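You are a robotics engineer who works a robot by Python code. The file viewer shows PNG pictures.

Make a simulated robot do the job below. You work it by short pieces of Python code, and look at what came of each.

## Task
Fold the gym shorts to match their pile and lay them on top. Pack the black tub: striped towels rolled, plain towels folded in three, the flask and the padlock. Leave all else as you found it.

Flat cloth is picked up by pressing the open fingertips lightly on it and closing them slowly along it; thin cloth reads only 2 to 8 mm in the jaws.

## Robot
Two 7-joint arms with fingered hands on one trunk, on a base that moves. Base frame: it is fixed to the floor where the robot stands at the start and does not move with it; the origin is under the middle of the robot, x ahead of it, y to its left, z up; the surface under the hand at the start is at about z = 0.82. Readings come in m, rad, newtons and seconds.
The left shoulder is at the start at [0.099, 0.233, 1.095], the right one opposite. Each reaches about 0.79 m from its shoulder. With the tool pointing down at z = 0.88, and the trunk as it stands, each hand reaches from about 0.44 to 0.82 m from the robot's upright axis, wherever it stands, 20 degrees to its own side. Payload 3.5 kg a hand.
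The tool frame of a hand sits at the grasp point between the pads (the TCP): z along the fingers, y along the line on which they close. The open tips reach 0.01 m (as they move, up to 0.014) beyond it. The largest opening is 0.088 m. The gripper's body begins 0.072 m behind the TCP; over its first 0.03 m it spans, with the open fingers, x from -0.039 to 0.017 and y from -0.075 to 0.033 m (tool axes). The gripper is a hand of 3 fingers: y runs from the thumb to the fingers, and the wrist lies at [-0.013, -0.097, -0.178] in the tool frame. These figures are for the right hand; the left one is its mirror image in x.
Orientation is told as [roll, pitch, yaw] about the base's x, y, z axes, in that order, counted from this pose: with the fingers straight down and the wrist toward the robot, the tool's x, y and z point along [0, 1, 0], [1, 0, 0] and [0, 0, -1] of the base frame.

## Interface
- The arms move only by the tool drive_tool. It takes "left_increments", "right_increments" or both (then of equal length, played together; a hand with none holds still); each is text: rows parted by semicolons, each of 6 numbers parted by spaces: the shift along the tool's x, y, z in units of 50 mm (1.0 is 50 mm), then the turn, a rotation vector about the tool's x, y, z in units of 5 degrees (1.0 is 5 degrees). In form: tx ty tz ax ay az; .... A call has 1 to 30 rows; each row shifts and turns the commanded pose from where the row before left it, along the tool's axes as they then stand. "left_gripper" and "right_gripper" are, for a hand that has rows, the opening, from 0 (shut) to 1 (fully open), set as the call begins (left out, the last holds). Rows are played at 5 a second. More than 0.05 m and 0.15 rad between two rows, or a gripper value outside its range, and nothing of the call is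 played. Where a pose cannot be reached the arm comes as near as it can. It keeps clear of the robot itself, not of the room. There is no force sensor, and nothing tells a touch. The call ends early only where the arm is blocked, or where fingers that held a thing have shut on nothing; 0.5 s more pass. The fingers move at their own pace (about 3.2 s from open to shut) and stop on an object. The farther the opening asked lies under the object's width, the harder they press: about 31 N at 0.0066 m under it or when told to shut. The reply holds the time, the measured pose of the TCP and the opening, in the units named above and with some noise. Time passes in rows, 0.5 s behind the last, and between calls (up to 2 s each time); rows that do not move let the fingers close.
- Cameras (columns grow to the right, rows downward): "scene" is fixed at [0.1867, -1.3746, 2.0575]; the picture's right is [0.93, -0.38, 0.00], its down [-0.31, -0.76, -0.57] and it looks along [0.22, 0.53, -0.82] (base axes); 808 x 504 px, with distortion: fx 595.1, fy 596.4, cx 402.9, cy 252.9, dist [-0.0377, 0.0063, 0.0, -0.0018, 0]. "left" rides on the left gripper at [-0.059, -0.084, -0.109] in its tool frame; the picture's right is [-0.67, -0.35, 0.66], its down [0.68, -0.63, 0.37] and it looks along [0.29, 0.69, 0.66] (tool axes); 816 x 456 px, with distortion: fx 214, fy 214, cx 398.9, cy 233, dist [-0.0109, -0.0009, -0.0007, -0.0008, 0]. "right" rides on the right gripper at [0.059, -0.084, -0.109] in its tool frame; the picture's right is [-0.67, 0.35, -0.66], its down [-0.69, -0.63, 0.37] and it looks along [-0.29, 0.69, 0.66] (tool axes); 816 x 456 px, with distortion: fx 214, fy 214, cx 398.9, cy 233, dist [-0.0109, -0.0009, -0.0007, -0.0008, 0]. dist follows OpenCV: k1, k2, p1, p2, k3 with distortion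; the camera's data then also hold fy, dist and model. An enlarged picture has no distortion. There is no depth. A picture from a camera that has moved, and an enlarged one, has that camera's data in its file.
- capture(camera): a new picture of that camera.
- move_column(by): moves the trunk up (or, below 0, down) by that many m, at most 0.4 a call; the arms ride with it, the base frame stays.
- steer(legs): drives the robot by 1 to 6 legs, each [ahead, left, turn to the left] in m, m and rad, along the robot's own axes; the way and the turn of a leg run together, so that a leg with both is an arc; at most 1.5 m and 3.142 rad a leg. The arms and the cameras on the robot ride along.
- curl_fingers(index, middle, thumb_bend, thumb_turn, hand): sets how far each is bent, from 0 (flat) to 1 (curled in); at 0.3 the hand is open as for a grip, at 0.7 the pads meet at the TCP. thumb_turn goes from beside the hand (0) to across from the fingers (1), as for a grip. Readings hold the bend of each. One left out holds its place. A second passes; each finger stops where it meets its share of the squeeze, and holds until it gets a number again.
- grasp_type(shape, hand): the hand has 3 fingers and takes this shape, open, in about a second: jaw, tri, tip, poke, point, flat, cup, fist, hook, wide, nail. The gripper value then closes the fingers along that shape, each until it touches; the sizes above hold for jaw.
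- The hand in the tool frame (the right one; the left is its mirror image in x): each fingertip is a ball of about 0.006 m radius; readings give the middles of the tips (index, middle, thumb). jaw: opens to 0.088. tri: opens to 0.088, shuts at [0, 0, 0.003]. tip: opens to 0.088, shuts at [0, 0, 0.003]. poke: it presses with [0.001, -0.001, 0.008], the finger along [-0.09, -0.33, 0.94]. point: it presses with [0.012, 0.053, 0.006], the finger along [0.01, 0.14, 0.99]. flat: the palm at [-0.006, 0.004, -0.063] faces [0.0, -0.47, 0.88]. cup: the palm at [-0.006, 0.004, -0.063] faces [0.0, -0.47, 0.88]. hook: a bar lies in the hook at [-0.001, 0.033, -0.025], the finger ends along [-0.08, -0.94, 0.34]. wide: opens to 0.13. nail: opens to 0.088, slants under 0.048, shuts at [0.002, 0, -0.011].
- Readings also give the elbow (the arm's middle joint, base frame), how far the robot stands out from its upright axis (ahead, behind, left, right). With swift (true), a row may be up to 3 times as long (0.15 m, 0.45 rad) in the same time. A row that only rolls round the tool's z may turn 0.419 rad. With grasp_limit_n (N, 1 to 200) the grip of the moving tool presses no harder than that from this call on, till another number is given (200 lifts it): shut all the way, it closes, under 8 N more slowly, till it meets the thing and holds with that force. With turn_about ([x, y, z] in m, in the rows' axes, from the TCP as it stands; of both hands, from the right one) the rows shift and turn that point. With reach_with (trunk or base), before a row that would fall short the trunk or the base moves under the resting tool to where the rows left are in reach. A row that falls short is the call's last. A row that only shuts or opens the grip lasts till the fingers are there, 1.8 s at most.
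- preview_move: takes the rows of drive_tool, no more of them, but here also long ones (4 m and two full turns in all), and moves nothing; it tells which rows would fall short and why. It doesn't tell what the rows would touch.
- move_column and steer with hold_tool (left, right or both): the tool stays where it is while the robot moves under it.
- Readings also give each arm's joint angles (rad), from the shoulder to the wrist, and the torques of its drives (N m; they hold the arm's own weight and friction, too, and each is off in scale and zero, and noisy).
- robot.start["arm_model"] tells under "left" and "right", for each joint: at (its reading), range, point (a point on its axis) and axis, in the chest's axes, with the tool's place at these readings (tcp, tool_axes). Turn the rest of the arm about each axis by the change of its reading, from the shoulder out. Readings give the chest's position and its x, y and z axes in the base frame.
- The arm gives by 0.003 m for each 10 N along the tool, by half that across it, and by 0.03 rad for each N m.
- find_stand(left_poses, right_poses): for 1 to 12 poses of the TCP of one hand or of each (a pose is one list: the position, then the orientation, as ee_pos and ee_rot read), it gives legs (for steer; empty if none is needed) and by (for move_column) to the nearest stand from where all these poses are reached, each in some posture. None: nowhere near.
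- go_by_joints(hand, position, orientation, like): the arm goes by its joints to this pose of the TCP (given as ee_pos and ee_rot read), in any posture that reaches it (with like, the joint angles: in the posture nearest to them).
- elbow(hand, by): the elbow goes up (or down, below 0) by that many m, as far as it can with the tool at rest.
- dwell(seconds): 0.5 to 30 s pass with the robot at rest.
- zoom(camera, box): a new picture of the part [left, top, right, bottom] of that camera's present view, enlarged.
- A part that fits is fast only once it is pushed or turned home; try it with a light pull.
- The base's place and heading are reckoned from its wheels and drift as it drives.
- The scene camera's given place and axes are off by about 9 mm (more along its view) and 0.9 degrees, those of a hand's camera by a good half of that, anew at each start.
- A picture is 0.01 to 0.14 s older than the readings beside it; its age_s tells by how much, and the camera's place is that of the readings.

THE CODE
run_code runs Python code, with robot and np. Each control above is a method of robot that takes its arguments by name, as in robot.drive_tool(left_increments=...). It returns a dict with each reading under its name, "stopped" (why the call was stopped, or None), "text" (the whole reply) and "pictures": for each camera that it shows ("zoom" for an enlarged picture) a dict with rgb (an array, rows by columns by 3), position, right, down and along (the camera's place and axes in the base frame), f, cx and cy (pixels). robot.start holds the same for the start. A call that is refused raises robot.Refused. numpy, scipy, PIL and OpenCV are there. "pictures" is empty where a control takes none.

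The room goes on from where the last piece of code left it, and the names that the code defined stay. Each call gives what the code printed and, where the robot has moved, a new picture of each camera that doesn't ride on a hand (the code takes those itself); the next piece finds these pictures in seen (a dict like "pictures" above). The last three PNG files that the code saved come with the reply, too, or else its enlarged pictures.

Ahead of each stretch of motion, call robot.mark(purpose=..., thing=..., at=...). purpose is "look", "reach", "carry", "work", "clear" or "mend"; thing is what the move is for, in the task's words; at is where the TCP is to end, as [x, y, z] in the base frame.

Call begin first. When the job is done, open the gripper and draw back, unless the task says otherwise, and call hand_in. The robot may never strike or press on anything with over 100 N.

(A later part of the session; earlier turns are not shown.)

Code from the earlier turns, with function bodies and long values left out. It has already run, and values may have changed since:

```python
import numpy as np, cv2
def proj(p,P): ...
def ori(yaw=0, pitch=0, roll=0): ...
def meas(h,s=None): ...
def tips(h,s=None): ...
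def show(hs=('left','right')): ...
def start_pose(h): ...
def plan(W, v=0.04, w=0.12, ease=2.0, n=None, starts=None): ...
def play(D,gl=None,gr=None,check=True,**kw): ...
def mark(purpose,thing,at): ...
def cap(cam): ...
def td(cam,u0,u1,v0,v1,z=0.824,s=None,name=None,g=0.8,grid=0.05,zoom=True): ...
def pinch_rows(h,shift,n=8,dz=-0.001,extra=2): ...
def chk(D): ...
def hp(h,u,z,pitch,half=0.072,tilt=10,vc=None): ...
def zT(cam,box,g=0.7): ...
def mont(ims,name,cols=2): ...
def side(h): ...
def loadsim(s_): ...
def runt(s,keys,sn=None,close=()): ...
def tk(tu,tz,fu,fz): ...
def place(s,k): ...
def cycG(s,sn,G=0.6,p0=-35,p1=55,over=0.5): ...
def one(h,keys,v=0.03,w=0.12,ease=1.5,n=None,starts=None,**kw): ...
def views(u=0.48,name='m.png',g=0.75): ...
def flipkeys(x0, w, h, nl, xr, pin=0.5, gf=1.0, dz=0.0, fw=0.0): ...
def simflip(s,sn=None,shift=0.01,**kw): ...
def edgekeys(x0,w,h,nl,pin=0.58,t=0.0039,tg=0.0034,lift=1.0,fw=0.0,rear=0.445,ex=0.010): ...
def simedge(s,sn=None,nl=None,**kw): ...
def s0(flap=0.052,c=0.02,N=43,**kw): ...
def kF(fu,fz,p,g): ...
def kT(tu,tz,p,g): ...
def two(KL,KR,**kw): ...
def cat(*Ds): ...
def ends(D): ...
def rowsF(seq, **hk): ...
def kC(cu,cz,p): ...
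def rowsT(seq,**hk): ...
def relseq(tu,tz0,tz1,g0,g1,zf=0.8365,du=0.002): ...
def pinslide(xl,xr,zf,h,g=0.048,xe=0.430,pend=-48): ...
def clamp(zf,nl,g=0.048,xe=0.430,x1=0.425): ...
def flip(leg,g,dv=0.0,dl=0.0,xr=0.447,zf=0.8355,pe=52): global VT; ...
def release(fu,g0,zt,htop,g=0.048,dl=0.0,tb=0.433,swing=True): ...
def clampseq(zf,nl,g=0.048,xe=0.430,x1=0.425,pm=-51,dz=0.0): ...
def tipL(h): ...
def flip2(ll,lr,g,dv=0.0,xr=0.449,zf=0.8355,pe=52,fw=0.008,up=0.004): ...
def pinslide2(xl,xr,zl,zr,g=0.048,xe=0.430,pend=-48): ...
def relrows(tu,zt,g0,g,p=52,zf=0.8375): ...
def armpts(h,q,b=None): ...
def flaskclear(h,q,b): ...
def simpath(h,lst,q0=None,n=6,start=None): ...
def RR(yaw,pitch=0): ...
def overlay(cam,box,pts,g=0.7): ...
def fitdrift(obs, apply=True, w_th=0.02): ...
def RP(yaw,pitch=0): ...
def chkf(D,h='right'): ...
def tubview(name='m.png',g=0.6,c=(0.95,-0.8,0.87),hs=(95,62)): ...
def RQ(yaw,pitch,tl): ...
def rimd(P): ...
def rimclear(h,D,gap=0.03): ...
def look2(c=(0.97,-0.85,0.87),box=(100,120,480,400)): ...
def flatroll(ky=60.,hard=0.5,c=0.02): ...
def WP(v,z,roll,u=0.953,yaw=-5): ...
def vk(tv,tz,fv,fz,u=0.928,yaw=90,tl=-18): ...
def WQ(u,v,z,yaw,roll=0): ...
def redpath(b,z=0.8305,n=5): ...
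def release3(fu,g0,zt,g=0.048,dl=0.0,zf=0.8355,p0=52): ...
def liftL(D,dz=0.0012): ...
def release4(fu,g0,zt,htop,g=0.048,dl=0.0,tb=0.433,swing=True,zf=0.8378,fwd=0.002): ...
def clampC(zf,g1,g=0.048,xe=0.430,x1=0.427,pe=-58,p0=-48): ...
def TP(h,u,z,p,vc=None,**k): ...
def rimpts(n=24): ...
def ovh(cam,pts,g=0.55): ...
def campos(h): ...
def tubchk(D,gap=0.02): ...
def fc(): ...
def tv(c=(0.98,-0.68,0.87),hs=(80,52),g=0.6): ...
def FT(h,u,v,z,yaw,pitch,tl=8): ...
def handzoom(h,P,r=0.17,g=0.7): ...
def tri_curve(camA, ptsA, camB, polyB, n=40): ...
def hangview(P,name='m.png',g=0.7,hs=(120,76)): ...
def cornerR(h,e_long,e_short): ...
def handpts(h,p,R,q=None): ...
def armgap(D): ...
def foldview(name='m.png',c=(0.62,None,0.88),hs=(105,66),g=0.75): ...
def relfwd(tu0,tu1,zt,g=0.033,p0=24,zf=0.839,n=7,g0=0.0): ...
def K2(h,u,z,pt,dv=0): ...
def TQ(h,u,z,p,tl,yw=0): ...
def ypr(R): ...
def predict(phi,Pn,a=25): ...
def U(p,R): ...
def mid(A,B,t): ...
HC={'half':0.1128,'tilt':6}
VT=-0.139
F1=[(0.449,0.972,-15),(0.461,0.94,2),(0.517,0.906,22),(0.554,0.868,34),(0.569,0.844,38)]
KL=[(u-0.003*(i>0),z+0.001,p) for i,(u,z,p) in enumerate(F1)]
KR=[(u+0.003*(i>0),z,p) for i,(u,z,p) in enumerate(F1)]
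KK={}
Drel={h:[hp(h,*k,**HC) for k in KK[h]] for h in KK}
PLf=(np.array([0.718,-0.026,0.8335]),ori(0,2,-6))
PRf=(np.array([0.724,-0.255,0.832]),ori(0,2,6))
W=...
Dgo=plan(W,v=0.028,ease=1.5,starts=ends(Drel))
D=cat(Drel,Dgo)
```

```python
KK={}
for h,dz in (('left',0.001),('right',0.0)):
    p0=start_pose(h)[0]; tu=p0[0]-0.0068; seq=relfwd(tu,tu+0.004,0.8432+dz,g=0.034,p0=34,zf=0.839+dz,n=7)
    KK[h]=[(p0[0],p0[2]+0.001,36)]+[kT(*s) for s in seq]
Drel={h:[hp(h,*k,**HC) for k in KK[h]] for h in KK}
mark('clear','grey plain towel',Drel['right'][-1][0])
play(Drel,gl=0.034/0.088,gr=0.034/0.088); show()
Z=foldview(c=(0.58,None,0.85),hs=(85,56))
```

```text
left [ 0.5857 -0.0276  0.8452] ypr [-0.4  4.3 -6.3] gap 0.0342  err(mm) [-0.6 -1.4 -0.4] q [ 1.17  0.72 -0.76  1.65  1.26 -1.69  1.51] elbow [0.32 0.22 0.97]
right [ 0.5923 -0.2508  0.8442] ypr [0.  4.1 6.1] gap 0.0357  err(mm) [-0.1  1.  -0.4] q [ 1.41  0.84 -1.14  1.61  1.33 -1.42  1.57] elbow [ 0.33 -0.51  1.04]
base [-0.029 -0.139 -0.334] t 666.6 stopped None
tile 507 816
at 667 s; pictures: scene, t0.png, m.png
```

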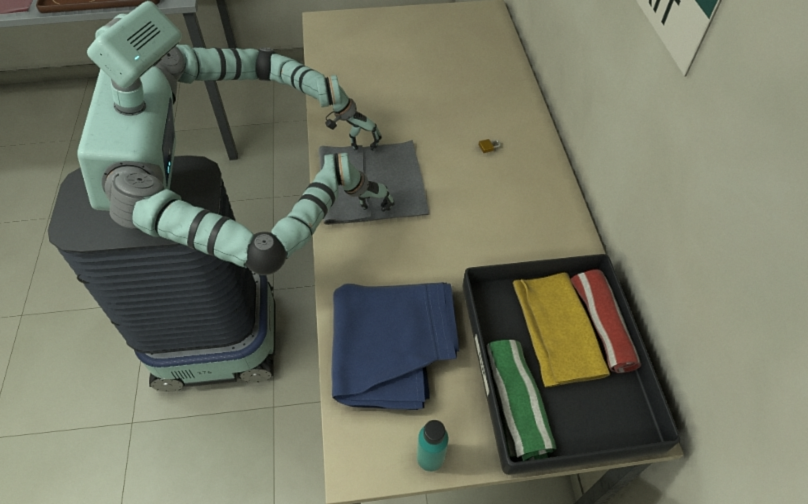

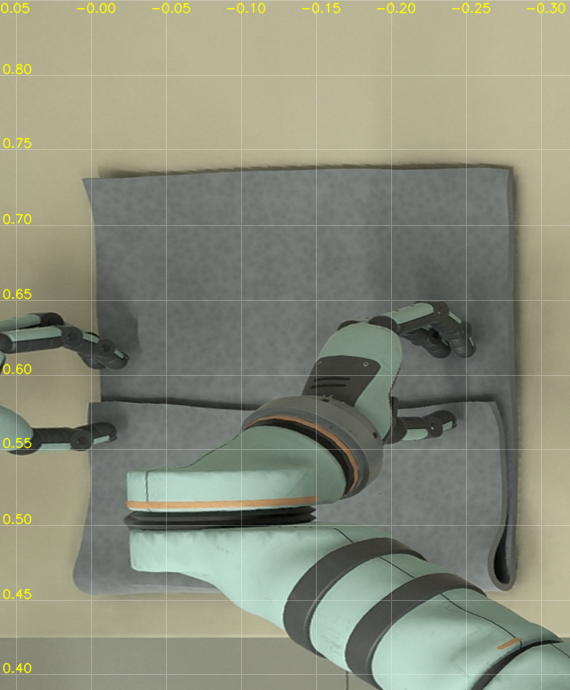

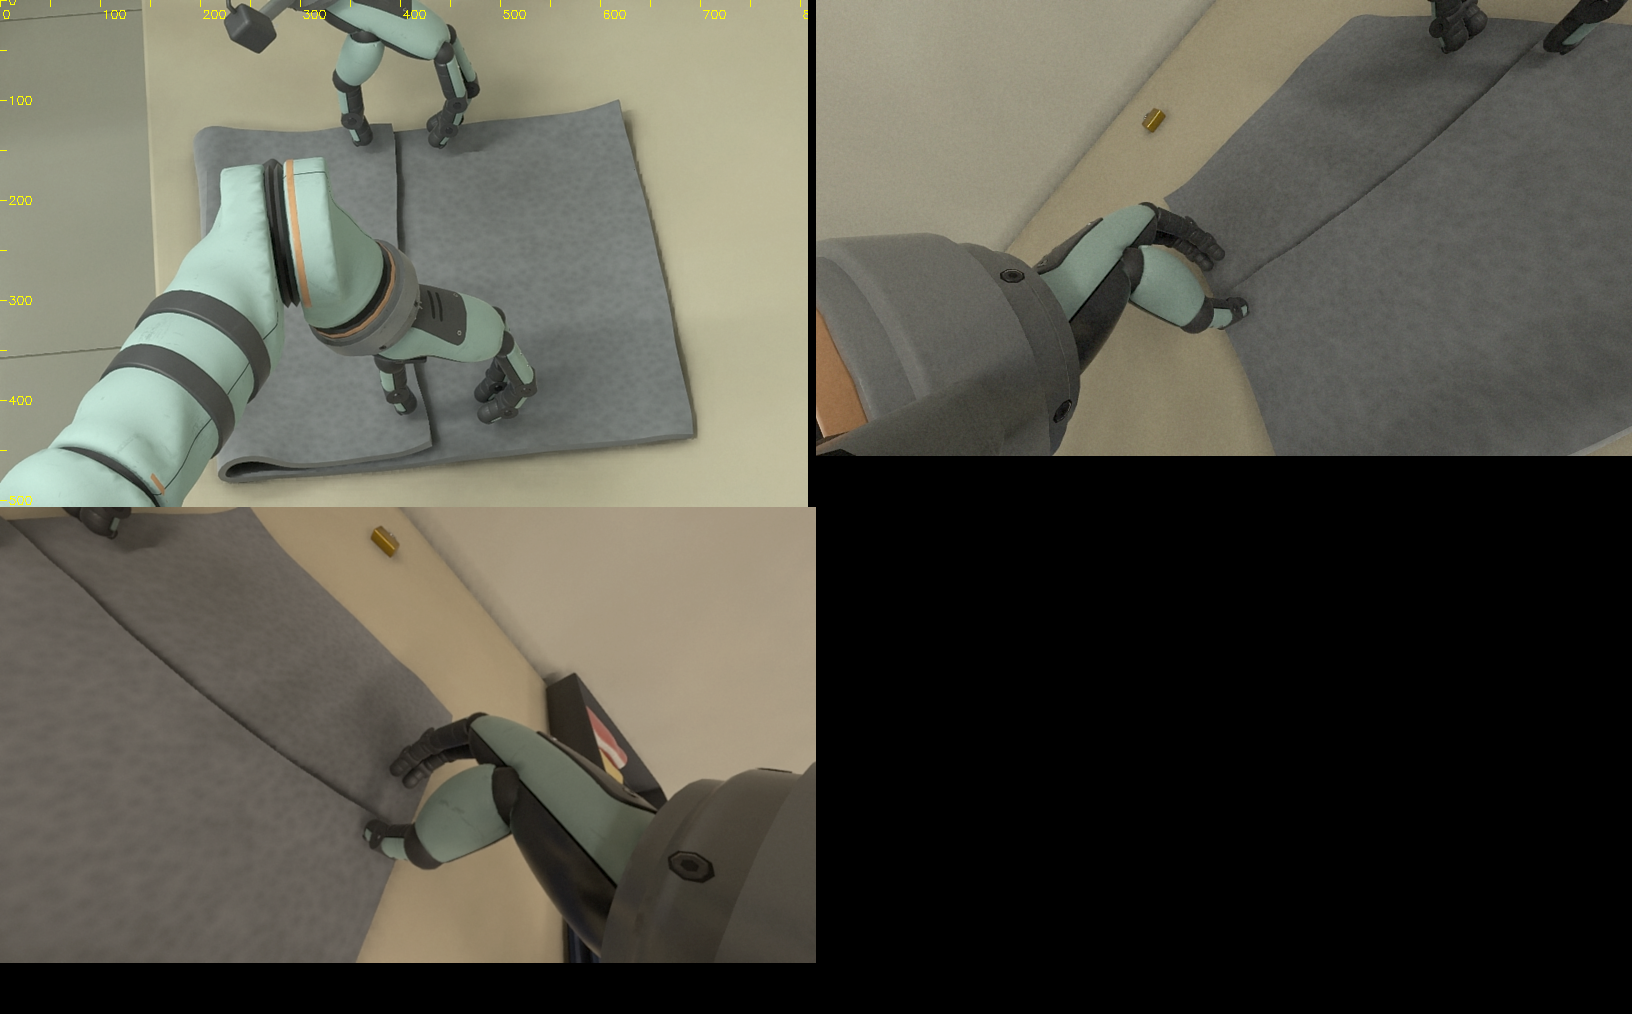

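```python
PLf=(np.array([0.718,-0.026,0.8335]),ori(0,2,-6)); PRf=(np.array([0.724,-0.255,0.832]),ori(0,2,6))
W={h:[(start_pose(h)[0]+[0.03,0,0.014],P[1]),(P[0]+[-0.035,0,0.032],P[1]),(P[0]+[-0.001,0,0.018],P[1]),(P[0],P[1])] for h,P in (('left',PLf),('right',PRf))}
D=plan(W,v=[0.022,0.028,0.02,0.008],ease=1.4); chk(D)
mark('reach','grey plain towel',PRf[0])
play(D); show()
Z=foldview(c=(0.66,None,0.85),hs=(75,52))
```

```text
left n 10 ikerr 0.000 low elbow [0.32 0.22 0.97] low wrist [0.63 0.01 1.01] low cam [ 0.64 -0.07  0.95] end q [ 1.43  0.43 -0.76  0.76  1.14 -1.25  0.93] end elbow [0.36 0.12 1.01]
right n 10 ikerr 0.000 low elbow [ 0.37 -0.39  1.04] low wrist [ 0.63 -0.29  1.01] low cam [ 0.64 -0.21  0.95] end q [ 1.54  0.45 -1.08  0.65  1.38 -1.09  0.9 ] end elbow [ 0.37 -0.39  1.04]
every row is in reach
left [ 0.7181 -0.0281  0.8325] ypr [-0.4  2.4 -6.1] gap 0.0342  err(mm) [ 0.1 -2.1 -1. ] q [ 1.42  0.44 -0.75  0.78  1.14 -1.26  0.94] elbow [0.36 0.12 1.01]
right [ 0.7249 -0.2535  0.8319] ypr [0.3 2.1 6.3] gap 0.0357  err(mm) [ 0.9  1.5 -0.1] q [ 1.54  0.46 -1.05  0.68  1.36 -1.11  0.92] elbow [ 0.37 -0.4   1.04]
base [-0.029 -0.139 -0.334] t 669.1 stopped None
tile 507 816
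at 669 s; pictures: scene, t0.png, m.png
```

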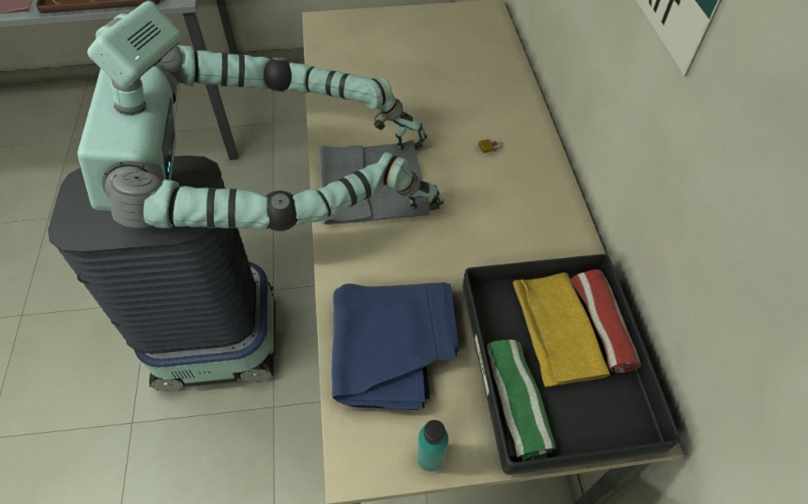

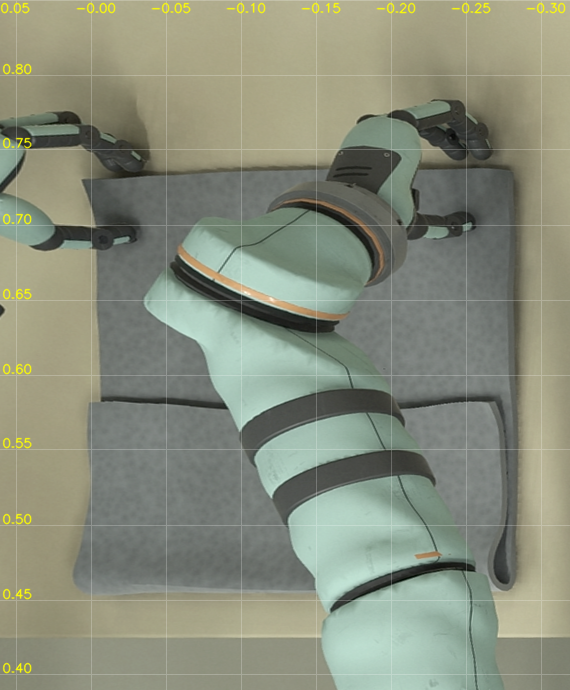

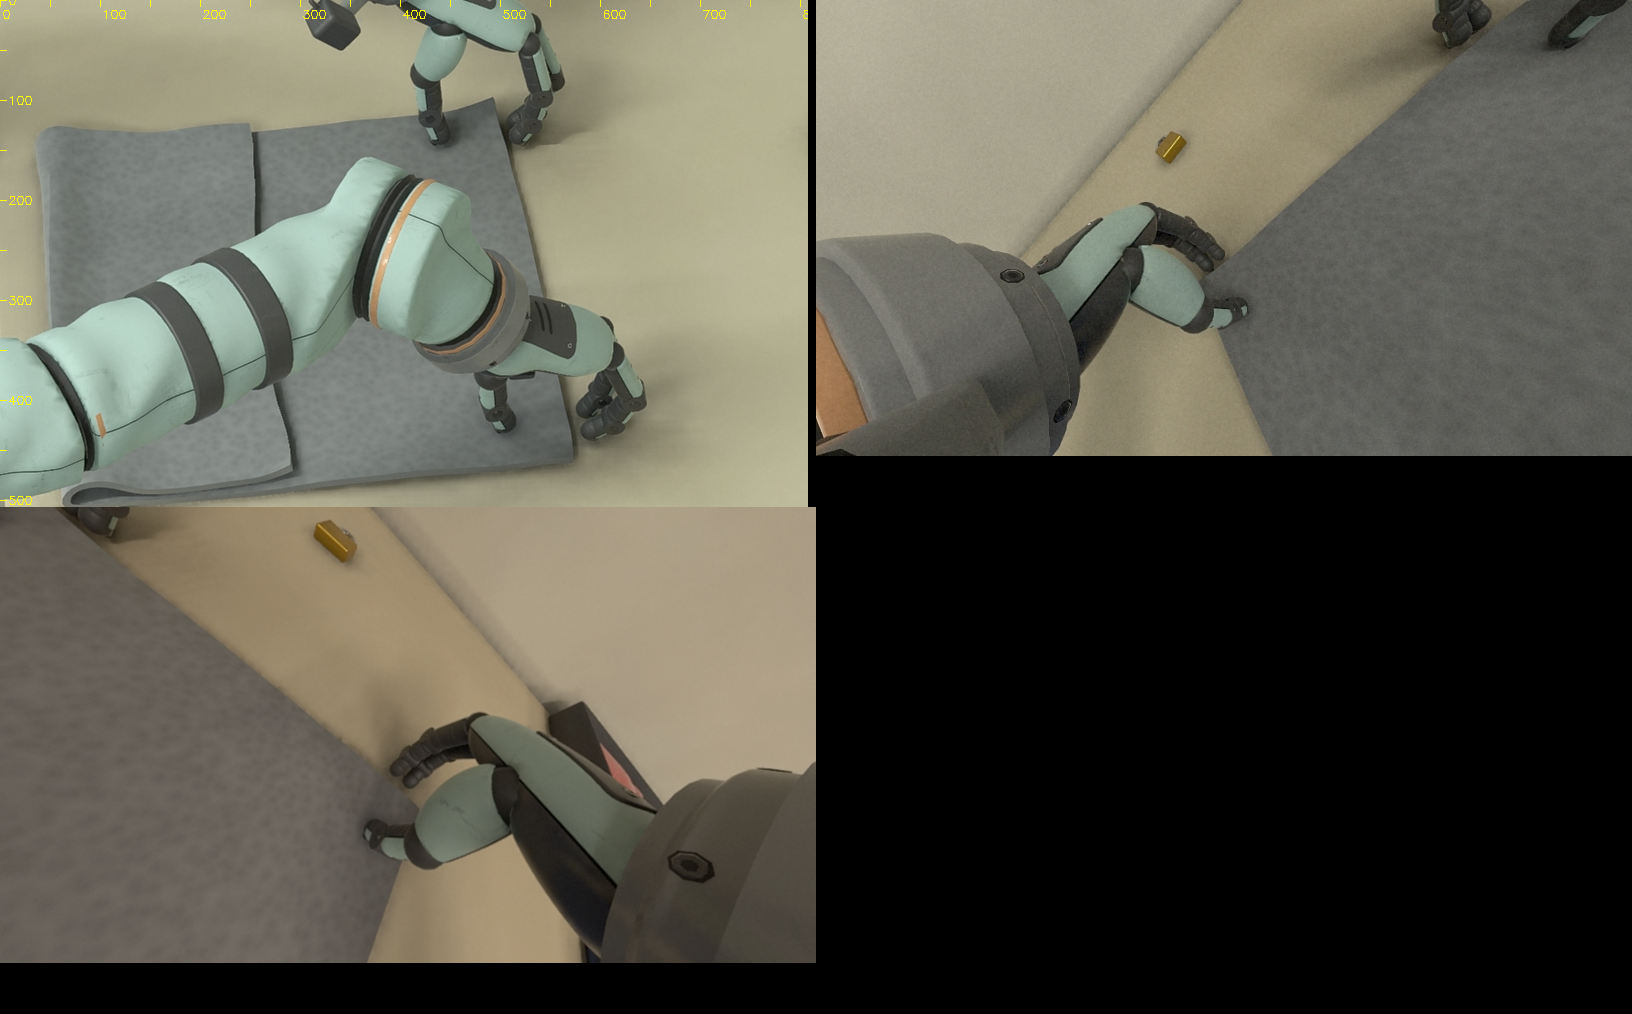

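```python
play({h:pinch_rows(h,-0.004,n=7,dz=-0.0003,extra=1) for h in ('left','right')},gl=0,gr=0,grasp_limit_n=10); show()
p=cap('scene'); ims=[]
for h in ('left','right'):
    c=proj(p,meas(h)[0])[0]; Z,a=zT('scene',[int(c[0]-34),int(c[1]-24),int(c[0]+34),int(c[1]+19)],0.7); ims.append(a)
for h in ('left','right'):
    Z,a=zT(h,[335,240,471,316],0.6); ims.append(a)
td('scene',0.39,0.85,VT-0.18,VT+0.2,z=0.826,s=1500,g=0.8,name='t0.png')
mont(ims,'m.png')
```

```text
left [ 0.7134 -0.0277  0.8333] ypr [-0.4  2.4 -6.1] gap 0.0  err(mm) [-0.6 -1.7  0.1] q [ 1.41  0.45 -0.75  0.83  1.14 -1.29  0.96] elbow [0.36 0.13 1.  ]
right [ 0.7208 -0.2536  0.8342] ypr [0.1 2.  6.3] gap 0.0  err(mm) [0.8 1.4 2.5] q [ 1.53  0.48 -1.06  0.73  1.35 -1.12  0.95] elbow [ 0.37 -0.41  1.03]
base [-0.028 -0.139 -0.334] t 672.8 stopped None
tile 507 816
at 673 s; pictures: scene, t0.png, m.png
```

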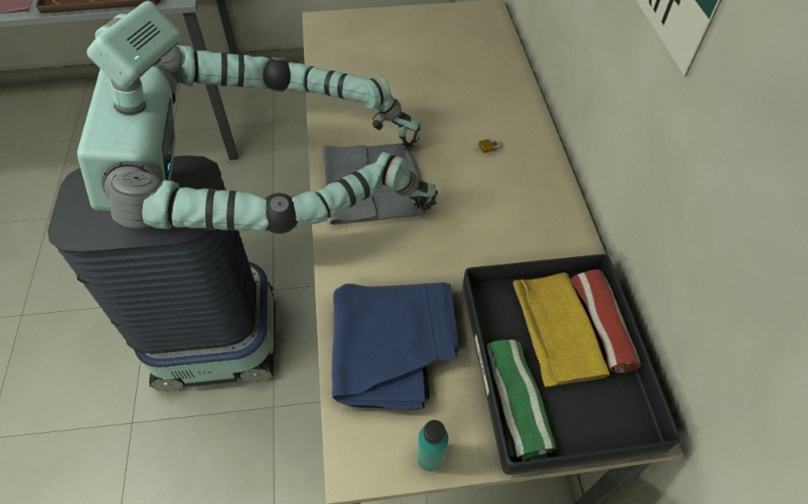

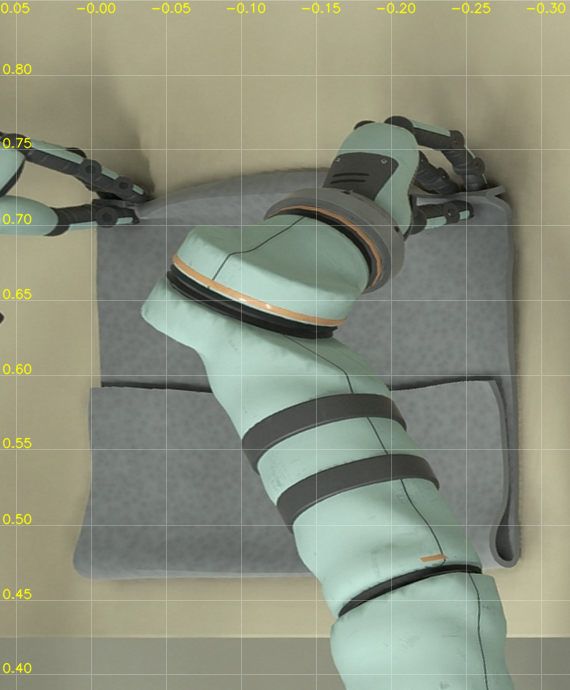

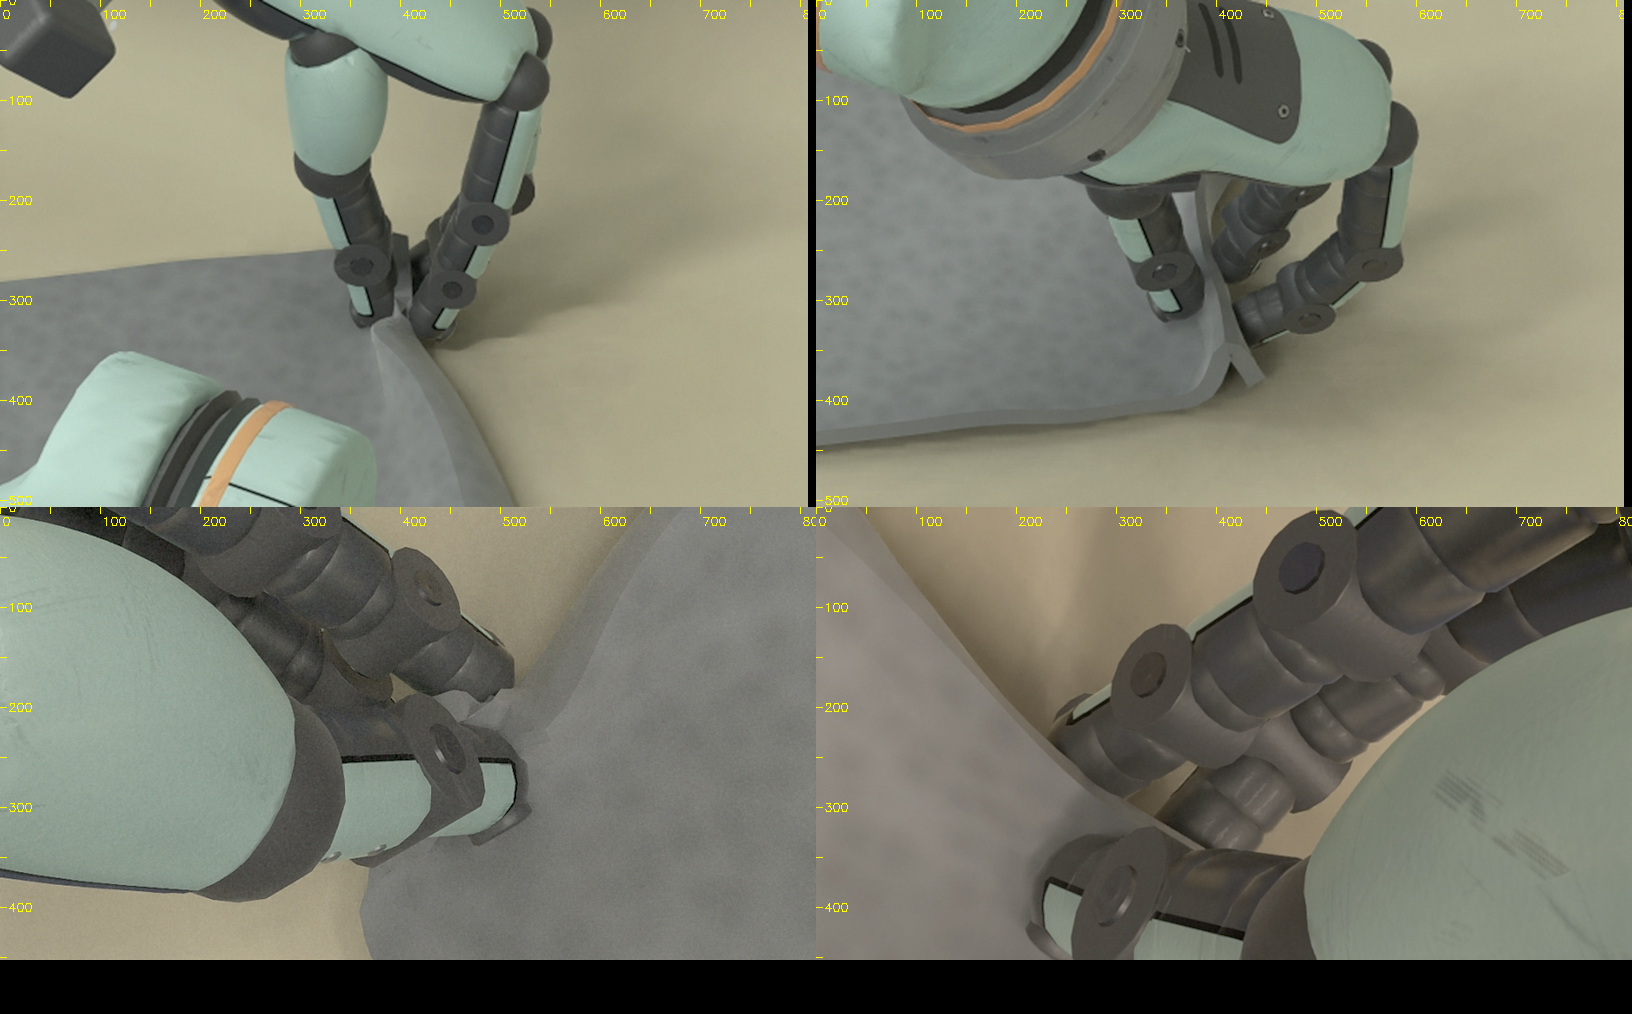

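```python
VT=-0.142; HC={'half':0.1138,'tilt':6}
F2=[(0.708,0.851,2),(0.69,0.893,0),(0.658,0.922,-6),(0.612,0.93,-15),(0.553,0.903,-28),(0.517,0.871,-37),(0.499,0.853,-41)]
KL=[(u,z+0.001,p) for (u,z,p) in F2]; KR=[(u+0.005,z,p) for (u,z,p) in F2]
D=two(KL,KR,v=[0.012,0.02,0.022,0.022,0.022,0.018,0.012],w=0.11,ease=1.4,**HC); chk(D)
mark('work','grey plain towel',D['right'][-1][0])
play(D); show()
Z=foldview(c=(0.54,None,0.85),hs=(75,52))
```

```text
left n 18 ikerr 0.000 low elbow [0.23 0.28 0.9 ] low wrist [0.31 0.   0.92] low cam [ 0.36 -0.08  0.89] end q [ 0.75  0.81 -0.95  2.24  0.04 -1.56  1.89] end elbow [0.23 0.28 0.9 ]
right n 18 ikerr 0.000 low elbow [ 0.26 -0.57  0.96] low wrist [ 0.32 -0.29  0.92] low cam [ 0.37 -0.21  0.88] end q [ 1.    0.94 -1.23  2.23  0.13 -1.65  2.18] end elbow [ 0.26 -0.57  0.96]
every row is in reach
left [ 0.4986 -0.0292  0.8534] ypr [ -0.3 -40.5  -6.3] gap 0.0  err(mm) [-0.4 -1.  -0.6] q [ 0.74  0.82 -0.94  2.26  0.06 -1.56  1.88] elbow [0.23 0.28 0.9 ]
right [ 0.504  -0.2549  0.8525] ypr [ -0.3 -41.    6.5] gap 0.0  err(mm) [ 0.   0.9 -0.5] q [ 1.    0.94 -1.23  2.24  0.14 -1.67  2.19] elbow [ 0.26 -0.57  0.96]
base [-0.029 -0.139 -0.334] t 677.2 stopped None
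tile 507 816
at 677 s; pictures: scene, t0.png, m.png
```

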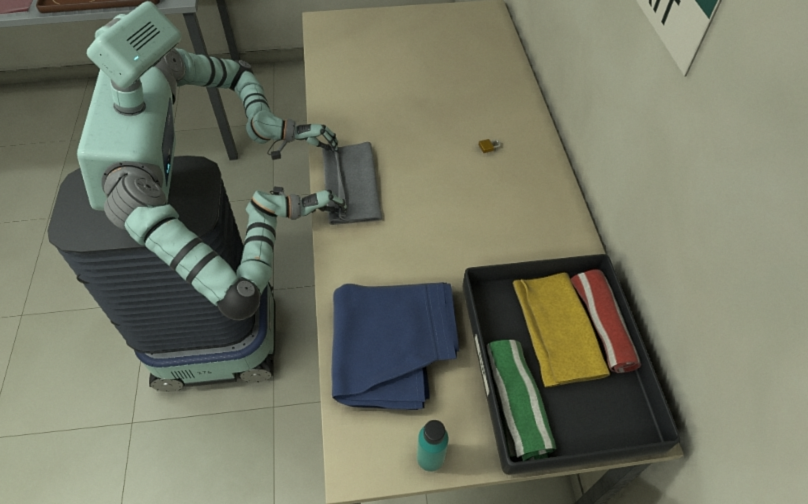

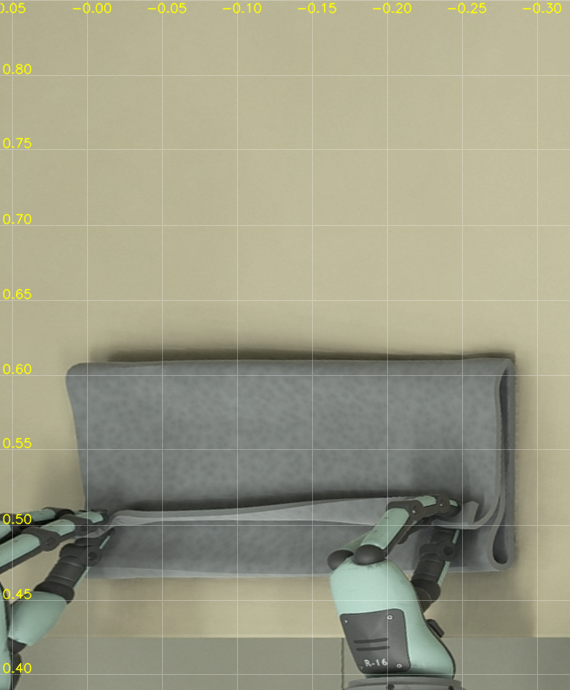

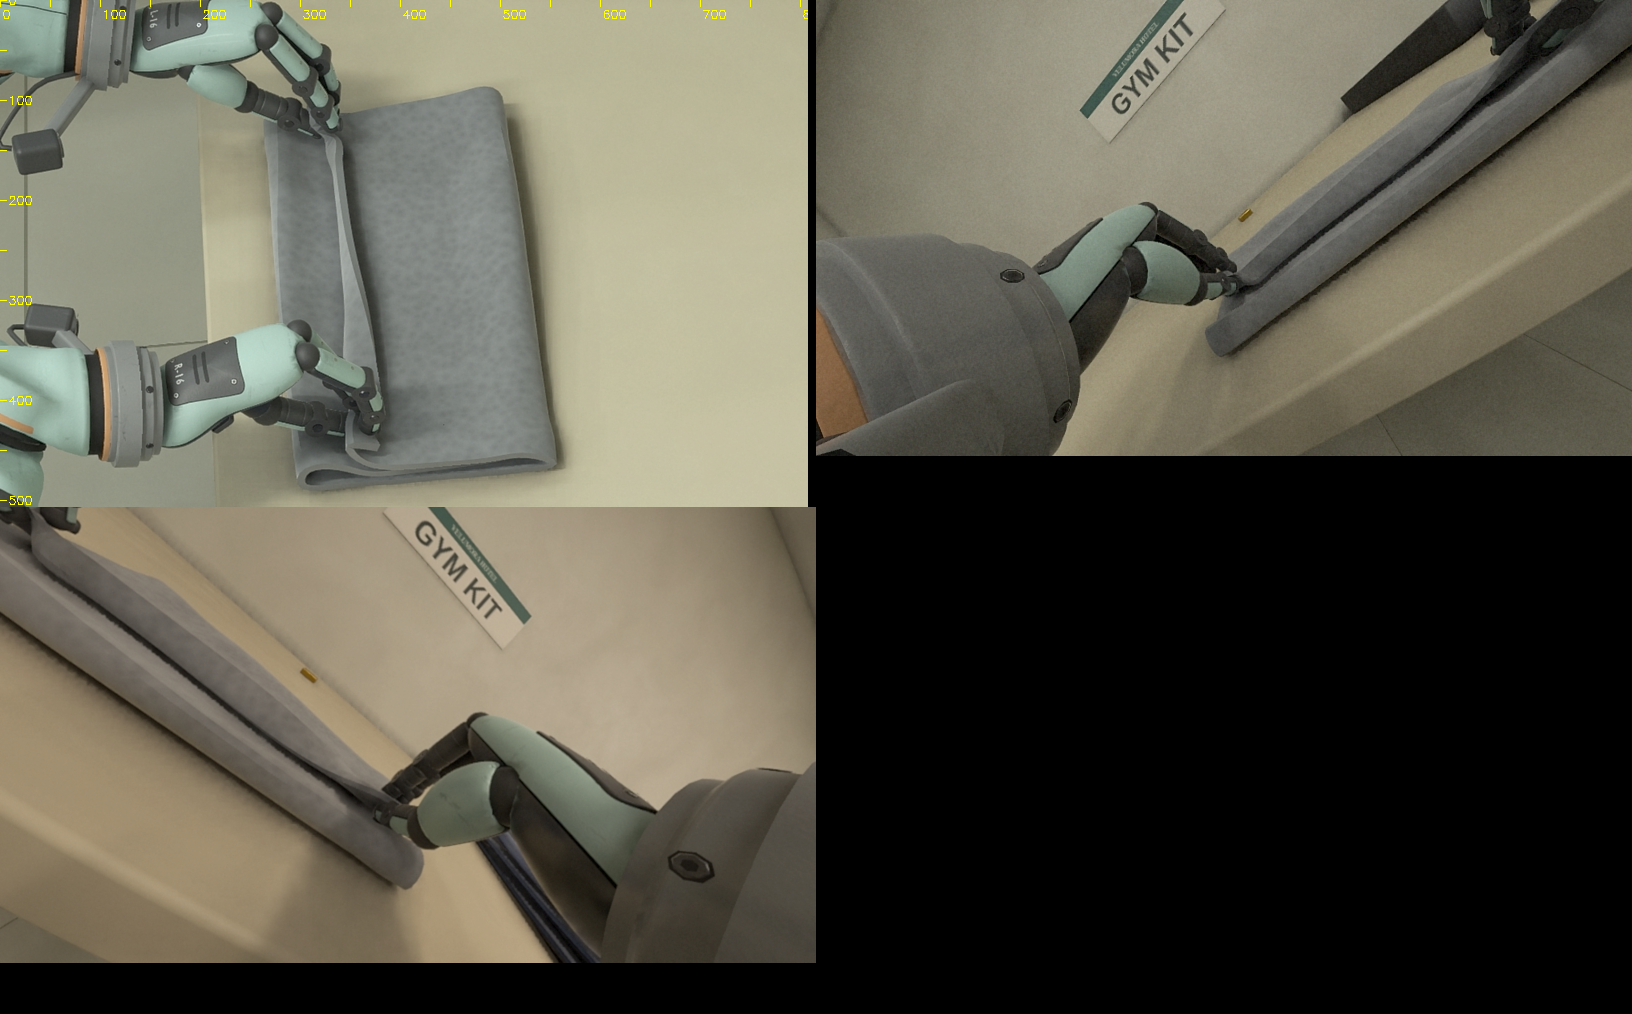

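```python
print(tips('left').round(4),tips('right').round(4))
KK={}
for h in ('left','right'):
    p0=start_pose(h)[0]; tu0=p0[0]-0.0025; tz0=p0[2]-0.0062; ks=[(p0[0],p0[2]+0.0005,-40),(p0[0],p0[2]+0.0015,-38)]
    for k in range(1,12):
        g=min(0.058,0.0055*k); L=g+0.012; tu=tu0-1.05*g; tz=tz0+0.001-0.006*max(0,(g-0.035)/0.023); zf=min(0.8615,0.857+0.0012*k)
        p=max(-37,-np.degrees(np.arcsin((zf-tz)/L))); ks.append(kT(tu,tz,p,g))
    KK[h]=ks
print(np.round(KK['right'],4))
Drel={h:[hp(h,*k,**HC) for k in KK[h]] for h in KK}; chk(Drel)
```

```text
[[ 0.5043 -0.0364  0.854 ]
 [ 0.5028 -0.0214  0.8499]
 [ 0.4965 -0.0307  0.8466]] [[ 0.5088 -0.2517  0.8511]
 [ 0.5097 -0.2626  0.8508]
 [ 0.4978 -0.2549  0.8436]]
[[  0.504    0.8535 -40.    ]
 [  0.504    0.8545 -38.    ]
 [  0.501    0.8554 -36.4617]
 [  0.4984   0.8562 -30.2881]
 [  0.4956   0.8569 -26.6874]
 [  0.4928   0.8574 -23.7622]
 [  0.4901   0.8575 -20.2939]
 [  0.4874   0.8575 -17.7247]
 [  0.4844   0.8571 -16.8201]
 [  0.4813   0.8564 -16.6526]
 [  0.4782   0.8556 -16.5152]
 [  0.475    0.8549 -16.4005]
 [  0.4733   0.8545 -16.3455]]
left n 13 ikerr 0.000 low elbow [0.23 0.28 0.9 ] low wrist [0.31 0.   0.93] low cam [ 0.36 -0.08  0.89] end q [ 0.82  0.77 -0.73  2.3   0.83 -1.92  1.83] end elbow [0.25 0.26 0.9 ]
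right n 13 ikerr 0.000 low elbow [ 0.27 -0.57  0.96] low wrist [ 0.32 -0.29  0.93] low cam [ 0.37 -0.21  0.89] end q [ 1.12  0.99 -1.09  2.3   0.84 -1.74  2.09] end elbow [ 0.28 -0.57  0.99]
every row is in reach
at 677 s; pictures: scene
```

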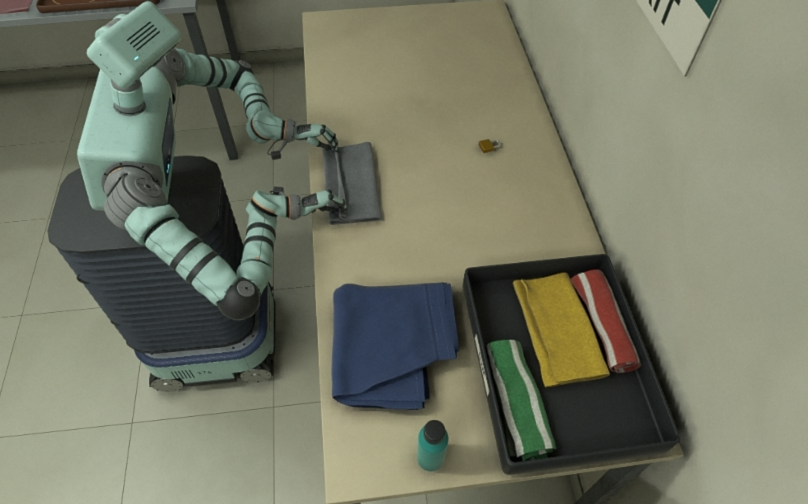

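```python
mark('clear','grey plain towel',Drel['right'][-1][0])
play(Drel,gl=0.058/0.088,gr=0.058/0.088); show()
Z1,Z2=views(u=0.5)
```

```text
left [ 0.4683 -0.0284  0.8549] ypr [ -0.3 -15.4  -6.2] gap 0.0586  err(mm) [-0.2 -0.2 -0.1] q [ 0.82  0.78 -0.73  2.32  0.83 -1.91  1.83] elbow [0.25 0.26 0.91]
right [ 0.4726 -0.2552  0.8542] ypr [ -0.  -16.4   6.1] gap 0.0589  err(mm) [-0.7  0.6 -0.3] q [ 1.13  0.99 -1.1   2.31  0.84 -1.76  2.1 ] elbow [ 0.28 -0.57  0.99]
base [-0.029 -0.139 -0.334] t 680.1 stopped None
tile 507 816
at 680 s; pictures: scene, t0.png, m.png
```

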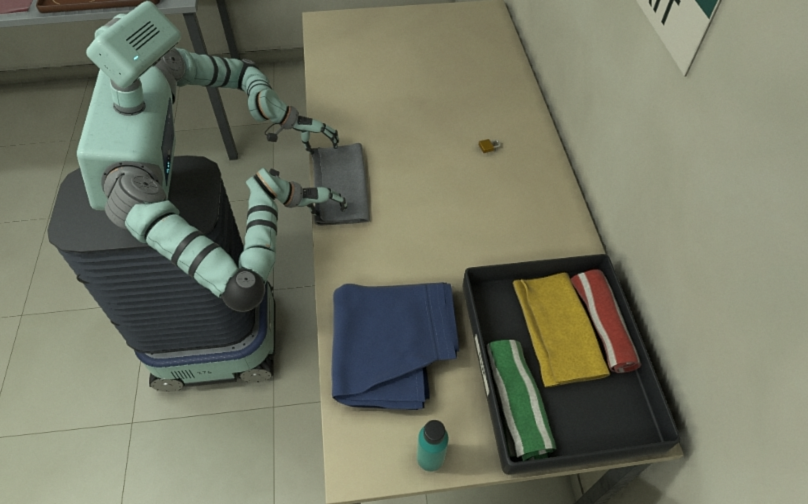

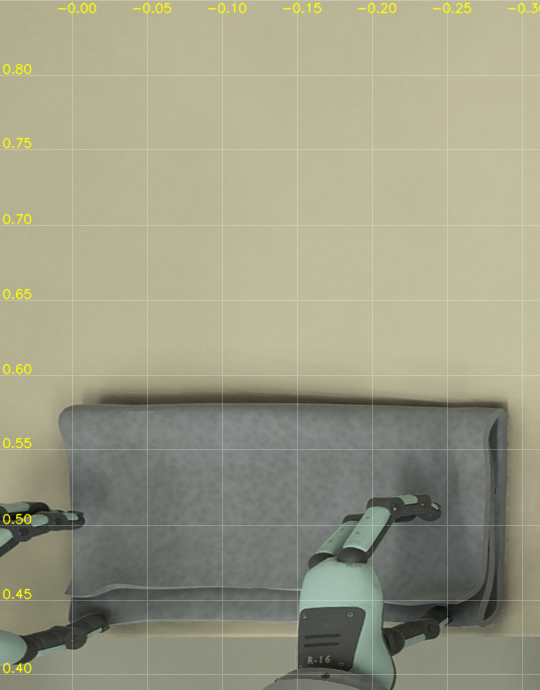

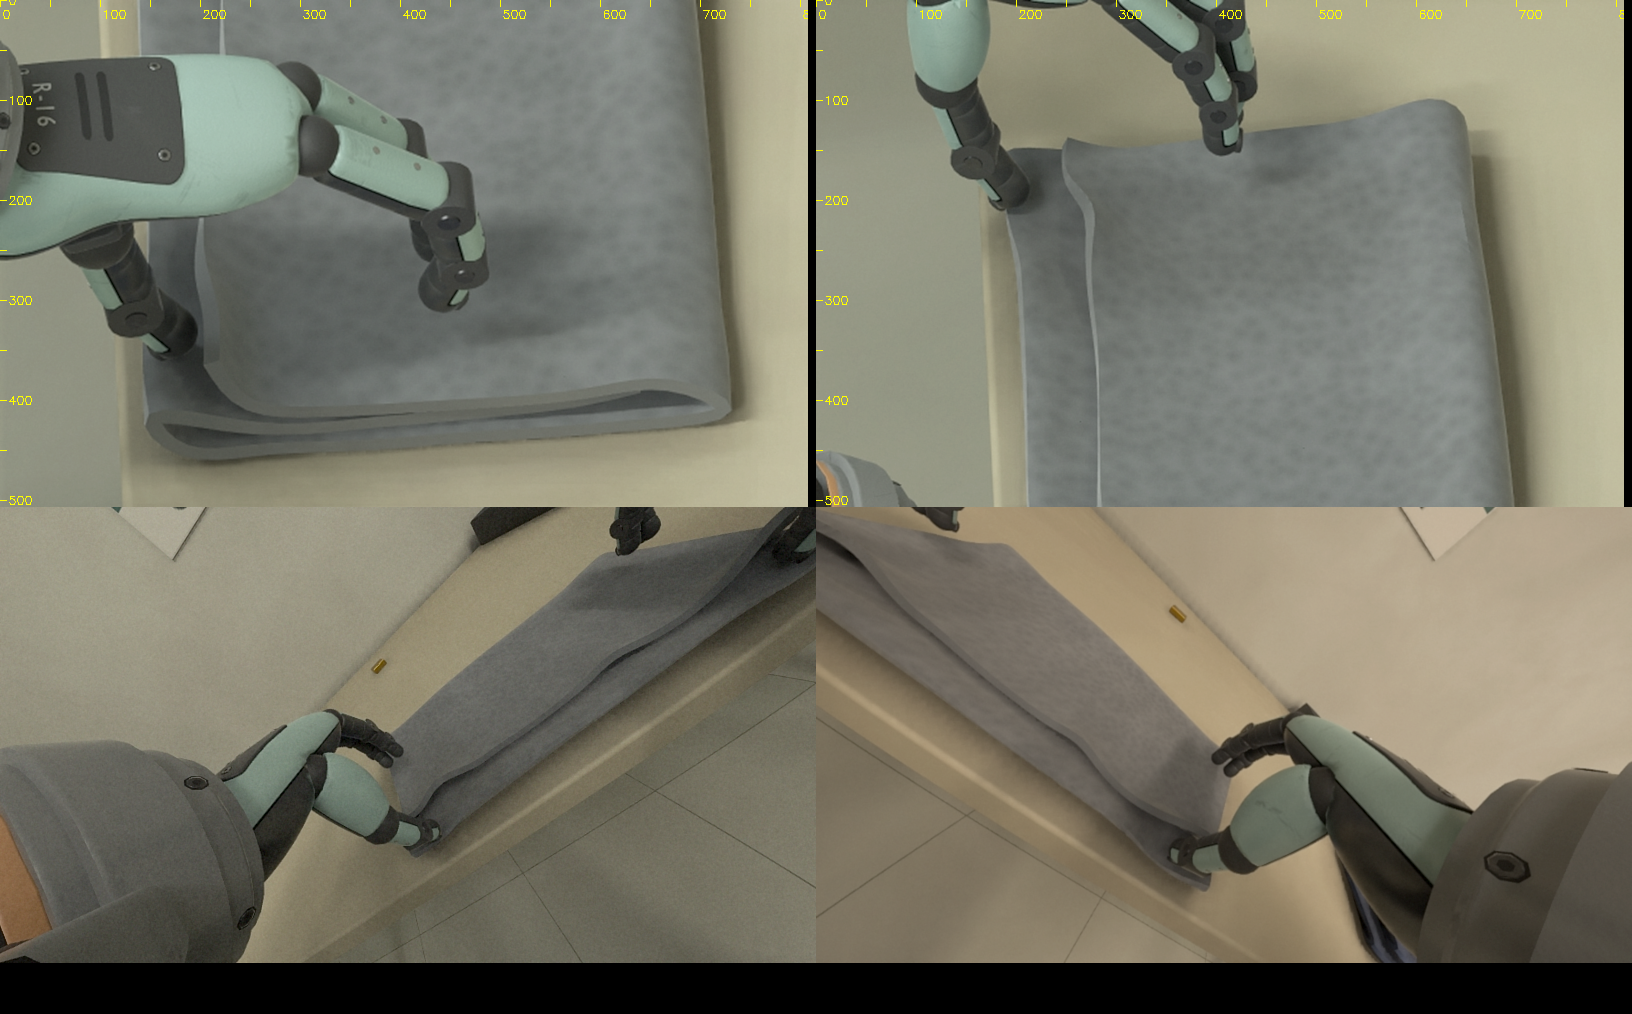

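```python
VT=-0.148
g=0.058
W={}
for h,x,zf in (('left',0.478,0.840),('right',0.476,0.8385)):
    p0,R0=start_pose(h)
    k1=hp(h,*kF(x+0.008,zf+0.028,-17,g),half=0.098,tilt=8)
    W[h]=[(p0+[-0.003,0,0.008],R0),k1]
D0=plan(W,v=0.012,ease=1.2)
L=g+0.012; P0=lambda zf:-np.degrees(np.arcsin((zf-0.830)/L))
A=lambda x,zf:[kF(x+0.001,zf+0.016,P0(zf)-8,g),kF(x,zf,P0(zf),g)]
W={h:W[h]+[hp(h,*k) for k in A(x,zf)] for h,x,zf in (('left',0.478,0.840),('right',0.476,0.8385))}
D1=plan(W,v=[0.009,0.015,0.015,0.008],w=0.1,ease=1.2)
B=lambda zf:[kF(0.466,zf,P0(zf)-4,g),kF(0.449,zf,P0(zf)-17,g),kF(0.431,zf,-50,g)]
D2=two(B(0.840),B(0.8385),v=0.014,w=0.12,ease=1.2,starts=ends(D1))
D=cat(D1,D2); chk(D); armgap(D)
```

```text
left n 16 ikerr 0.000 low elbow [0.2  0.26 0.86] low wrist [ 0.21 -0.03  0.85] low cam [ 0.26 -0.11  0.83] end q [ 0.66  0.73 -1.32  2.27 -0.4  -1.75  2.16] end elbow [0.2  0.26 0.86]
right n 16 ikerr 0.000 low elbow [ 0.24 -0.55  0.91] low wrist [ 0.21 -0.27  0.85] low cam [ 0.26 -0.18  0.82] end q [ 0.88  0.81 -1.54  2.29 -0.25 -1.94  2.43] end elbow [ 0.24 -0.55  0.91]
every row is in reach
gap between arms [0.083 0.083 0.071 0.055 0.031 0.024 0.024 0.024 0.024 0.024 0.024 0.024 0.024 0.024 0.024 0.024]
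at 680 s; pictures: scene
```

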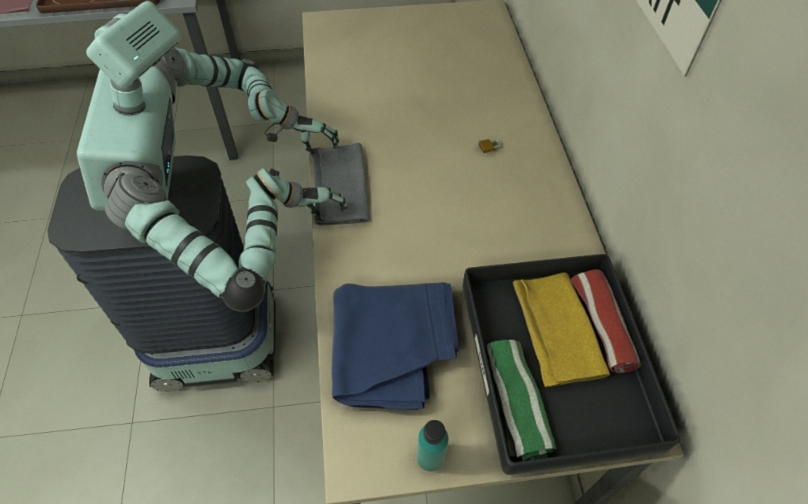

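```python
mark('reach','grey plain towel',D['right'][-1][0])
play(D); show()
Z1,Z2=views(u=0.46)
```

```text
left [ 0.4058 -0.0727  0.8151] ypr [ -0.3 -49.8 -10.1] gap 0.0586  err(mm) [-0.4 -0.7 -0. ] q [ 0.66  0.73 -1.32  2.29 -0.4  -1.75  2.16] elbow [0.2  0.26 0.86]
right [ 0.406  -0.2234  0.8139] ypr [ -0.4 -50.1  10.6] gap 0.0589  err(mm) [-0.2  0.6  0.3] q [ 0.88  0.81 -1.55  2.3  -0.24 -1.96  2.44] elbow [ 0.24 -0.55  0.9 ]
base [-0.029 -0.139 -0.334] t 684.5 stopped None
tile 507 816
at 685 s; pictures: scene, t0.png, m.png
```

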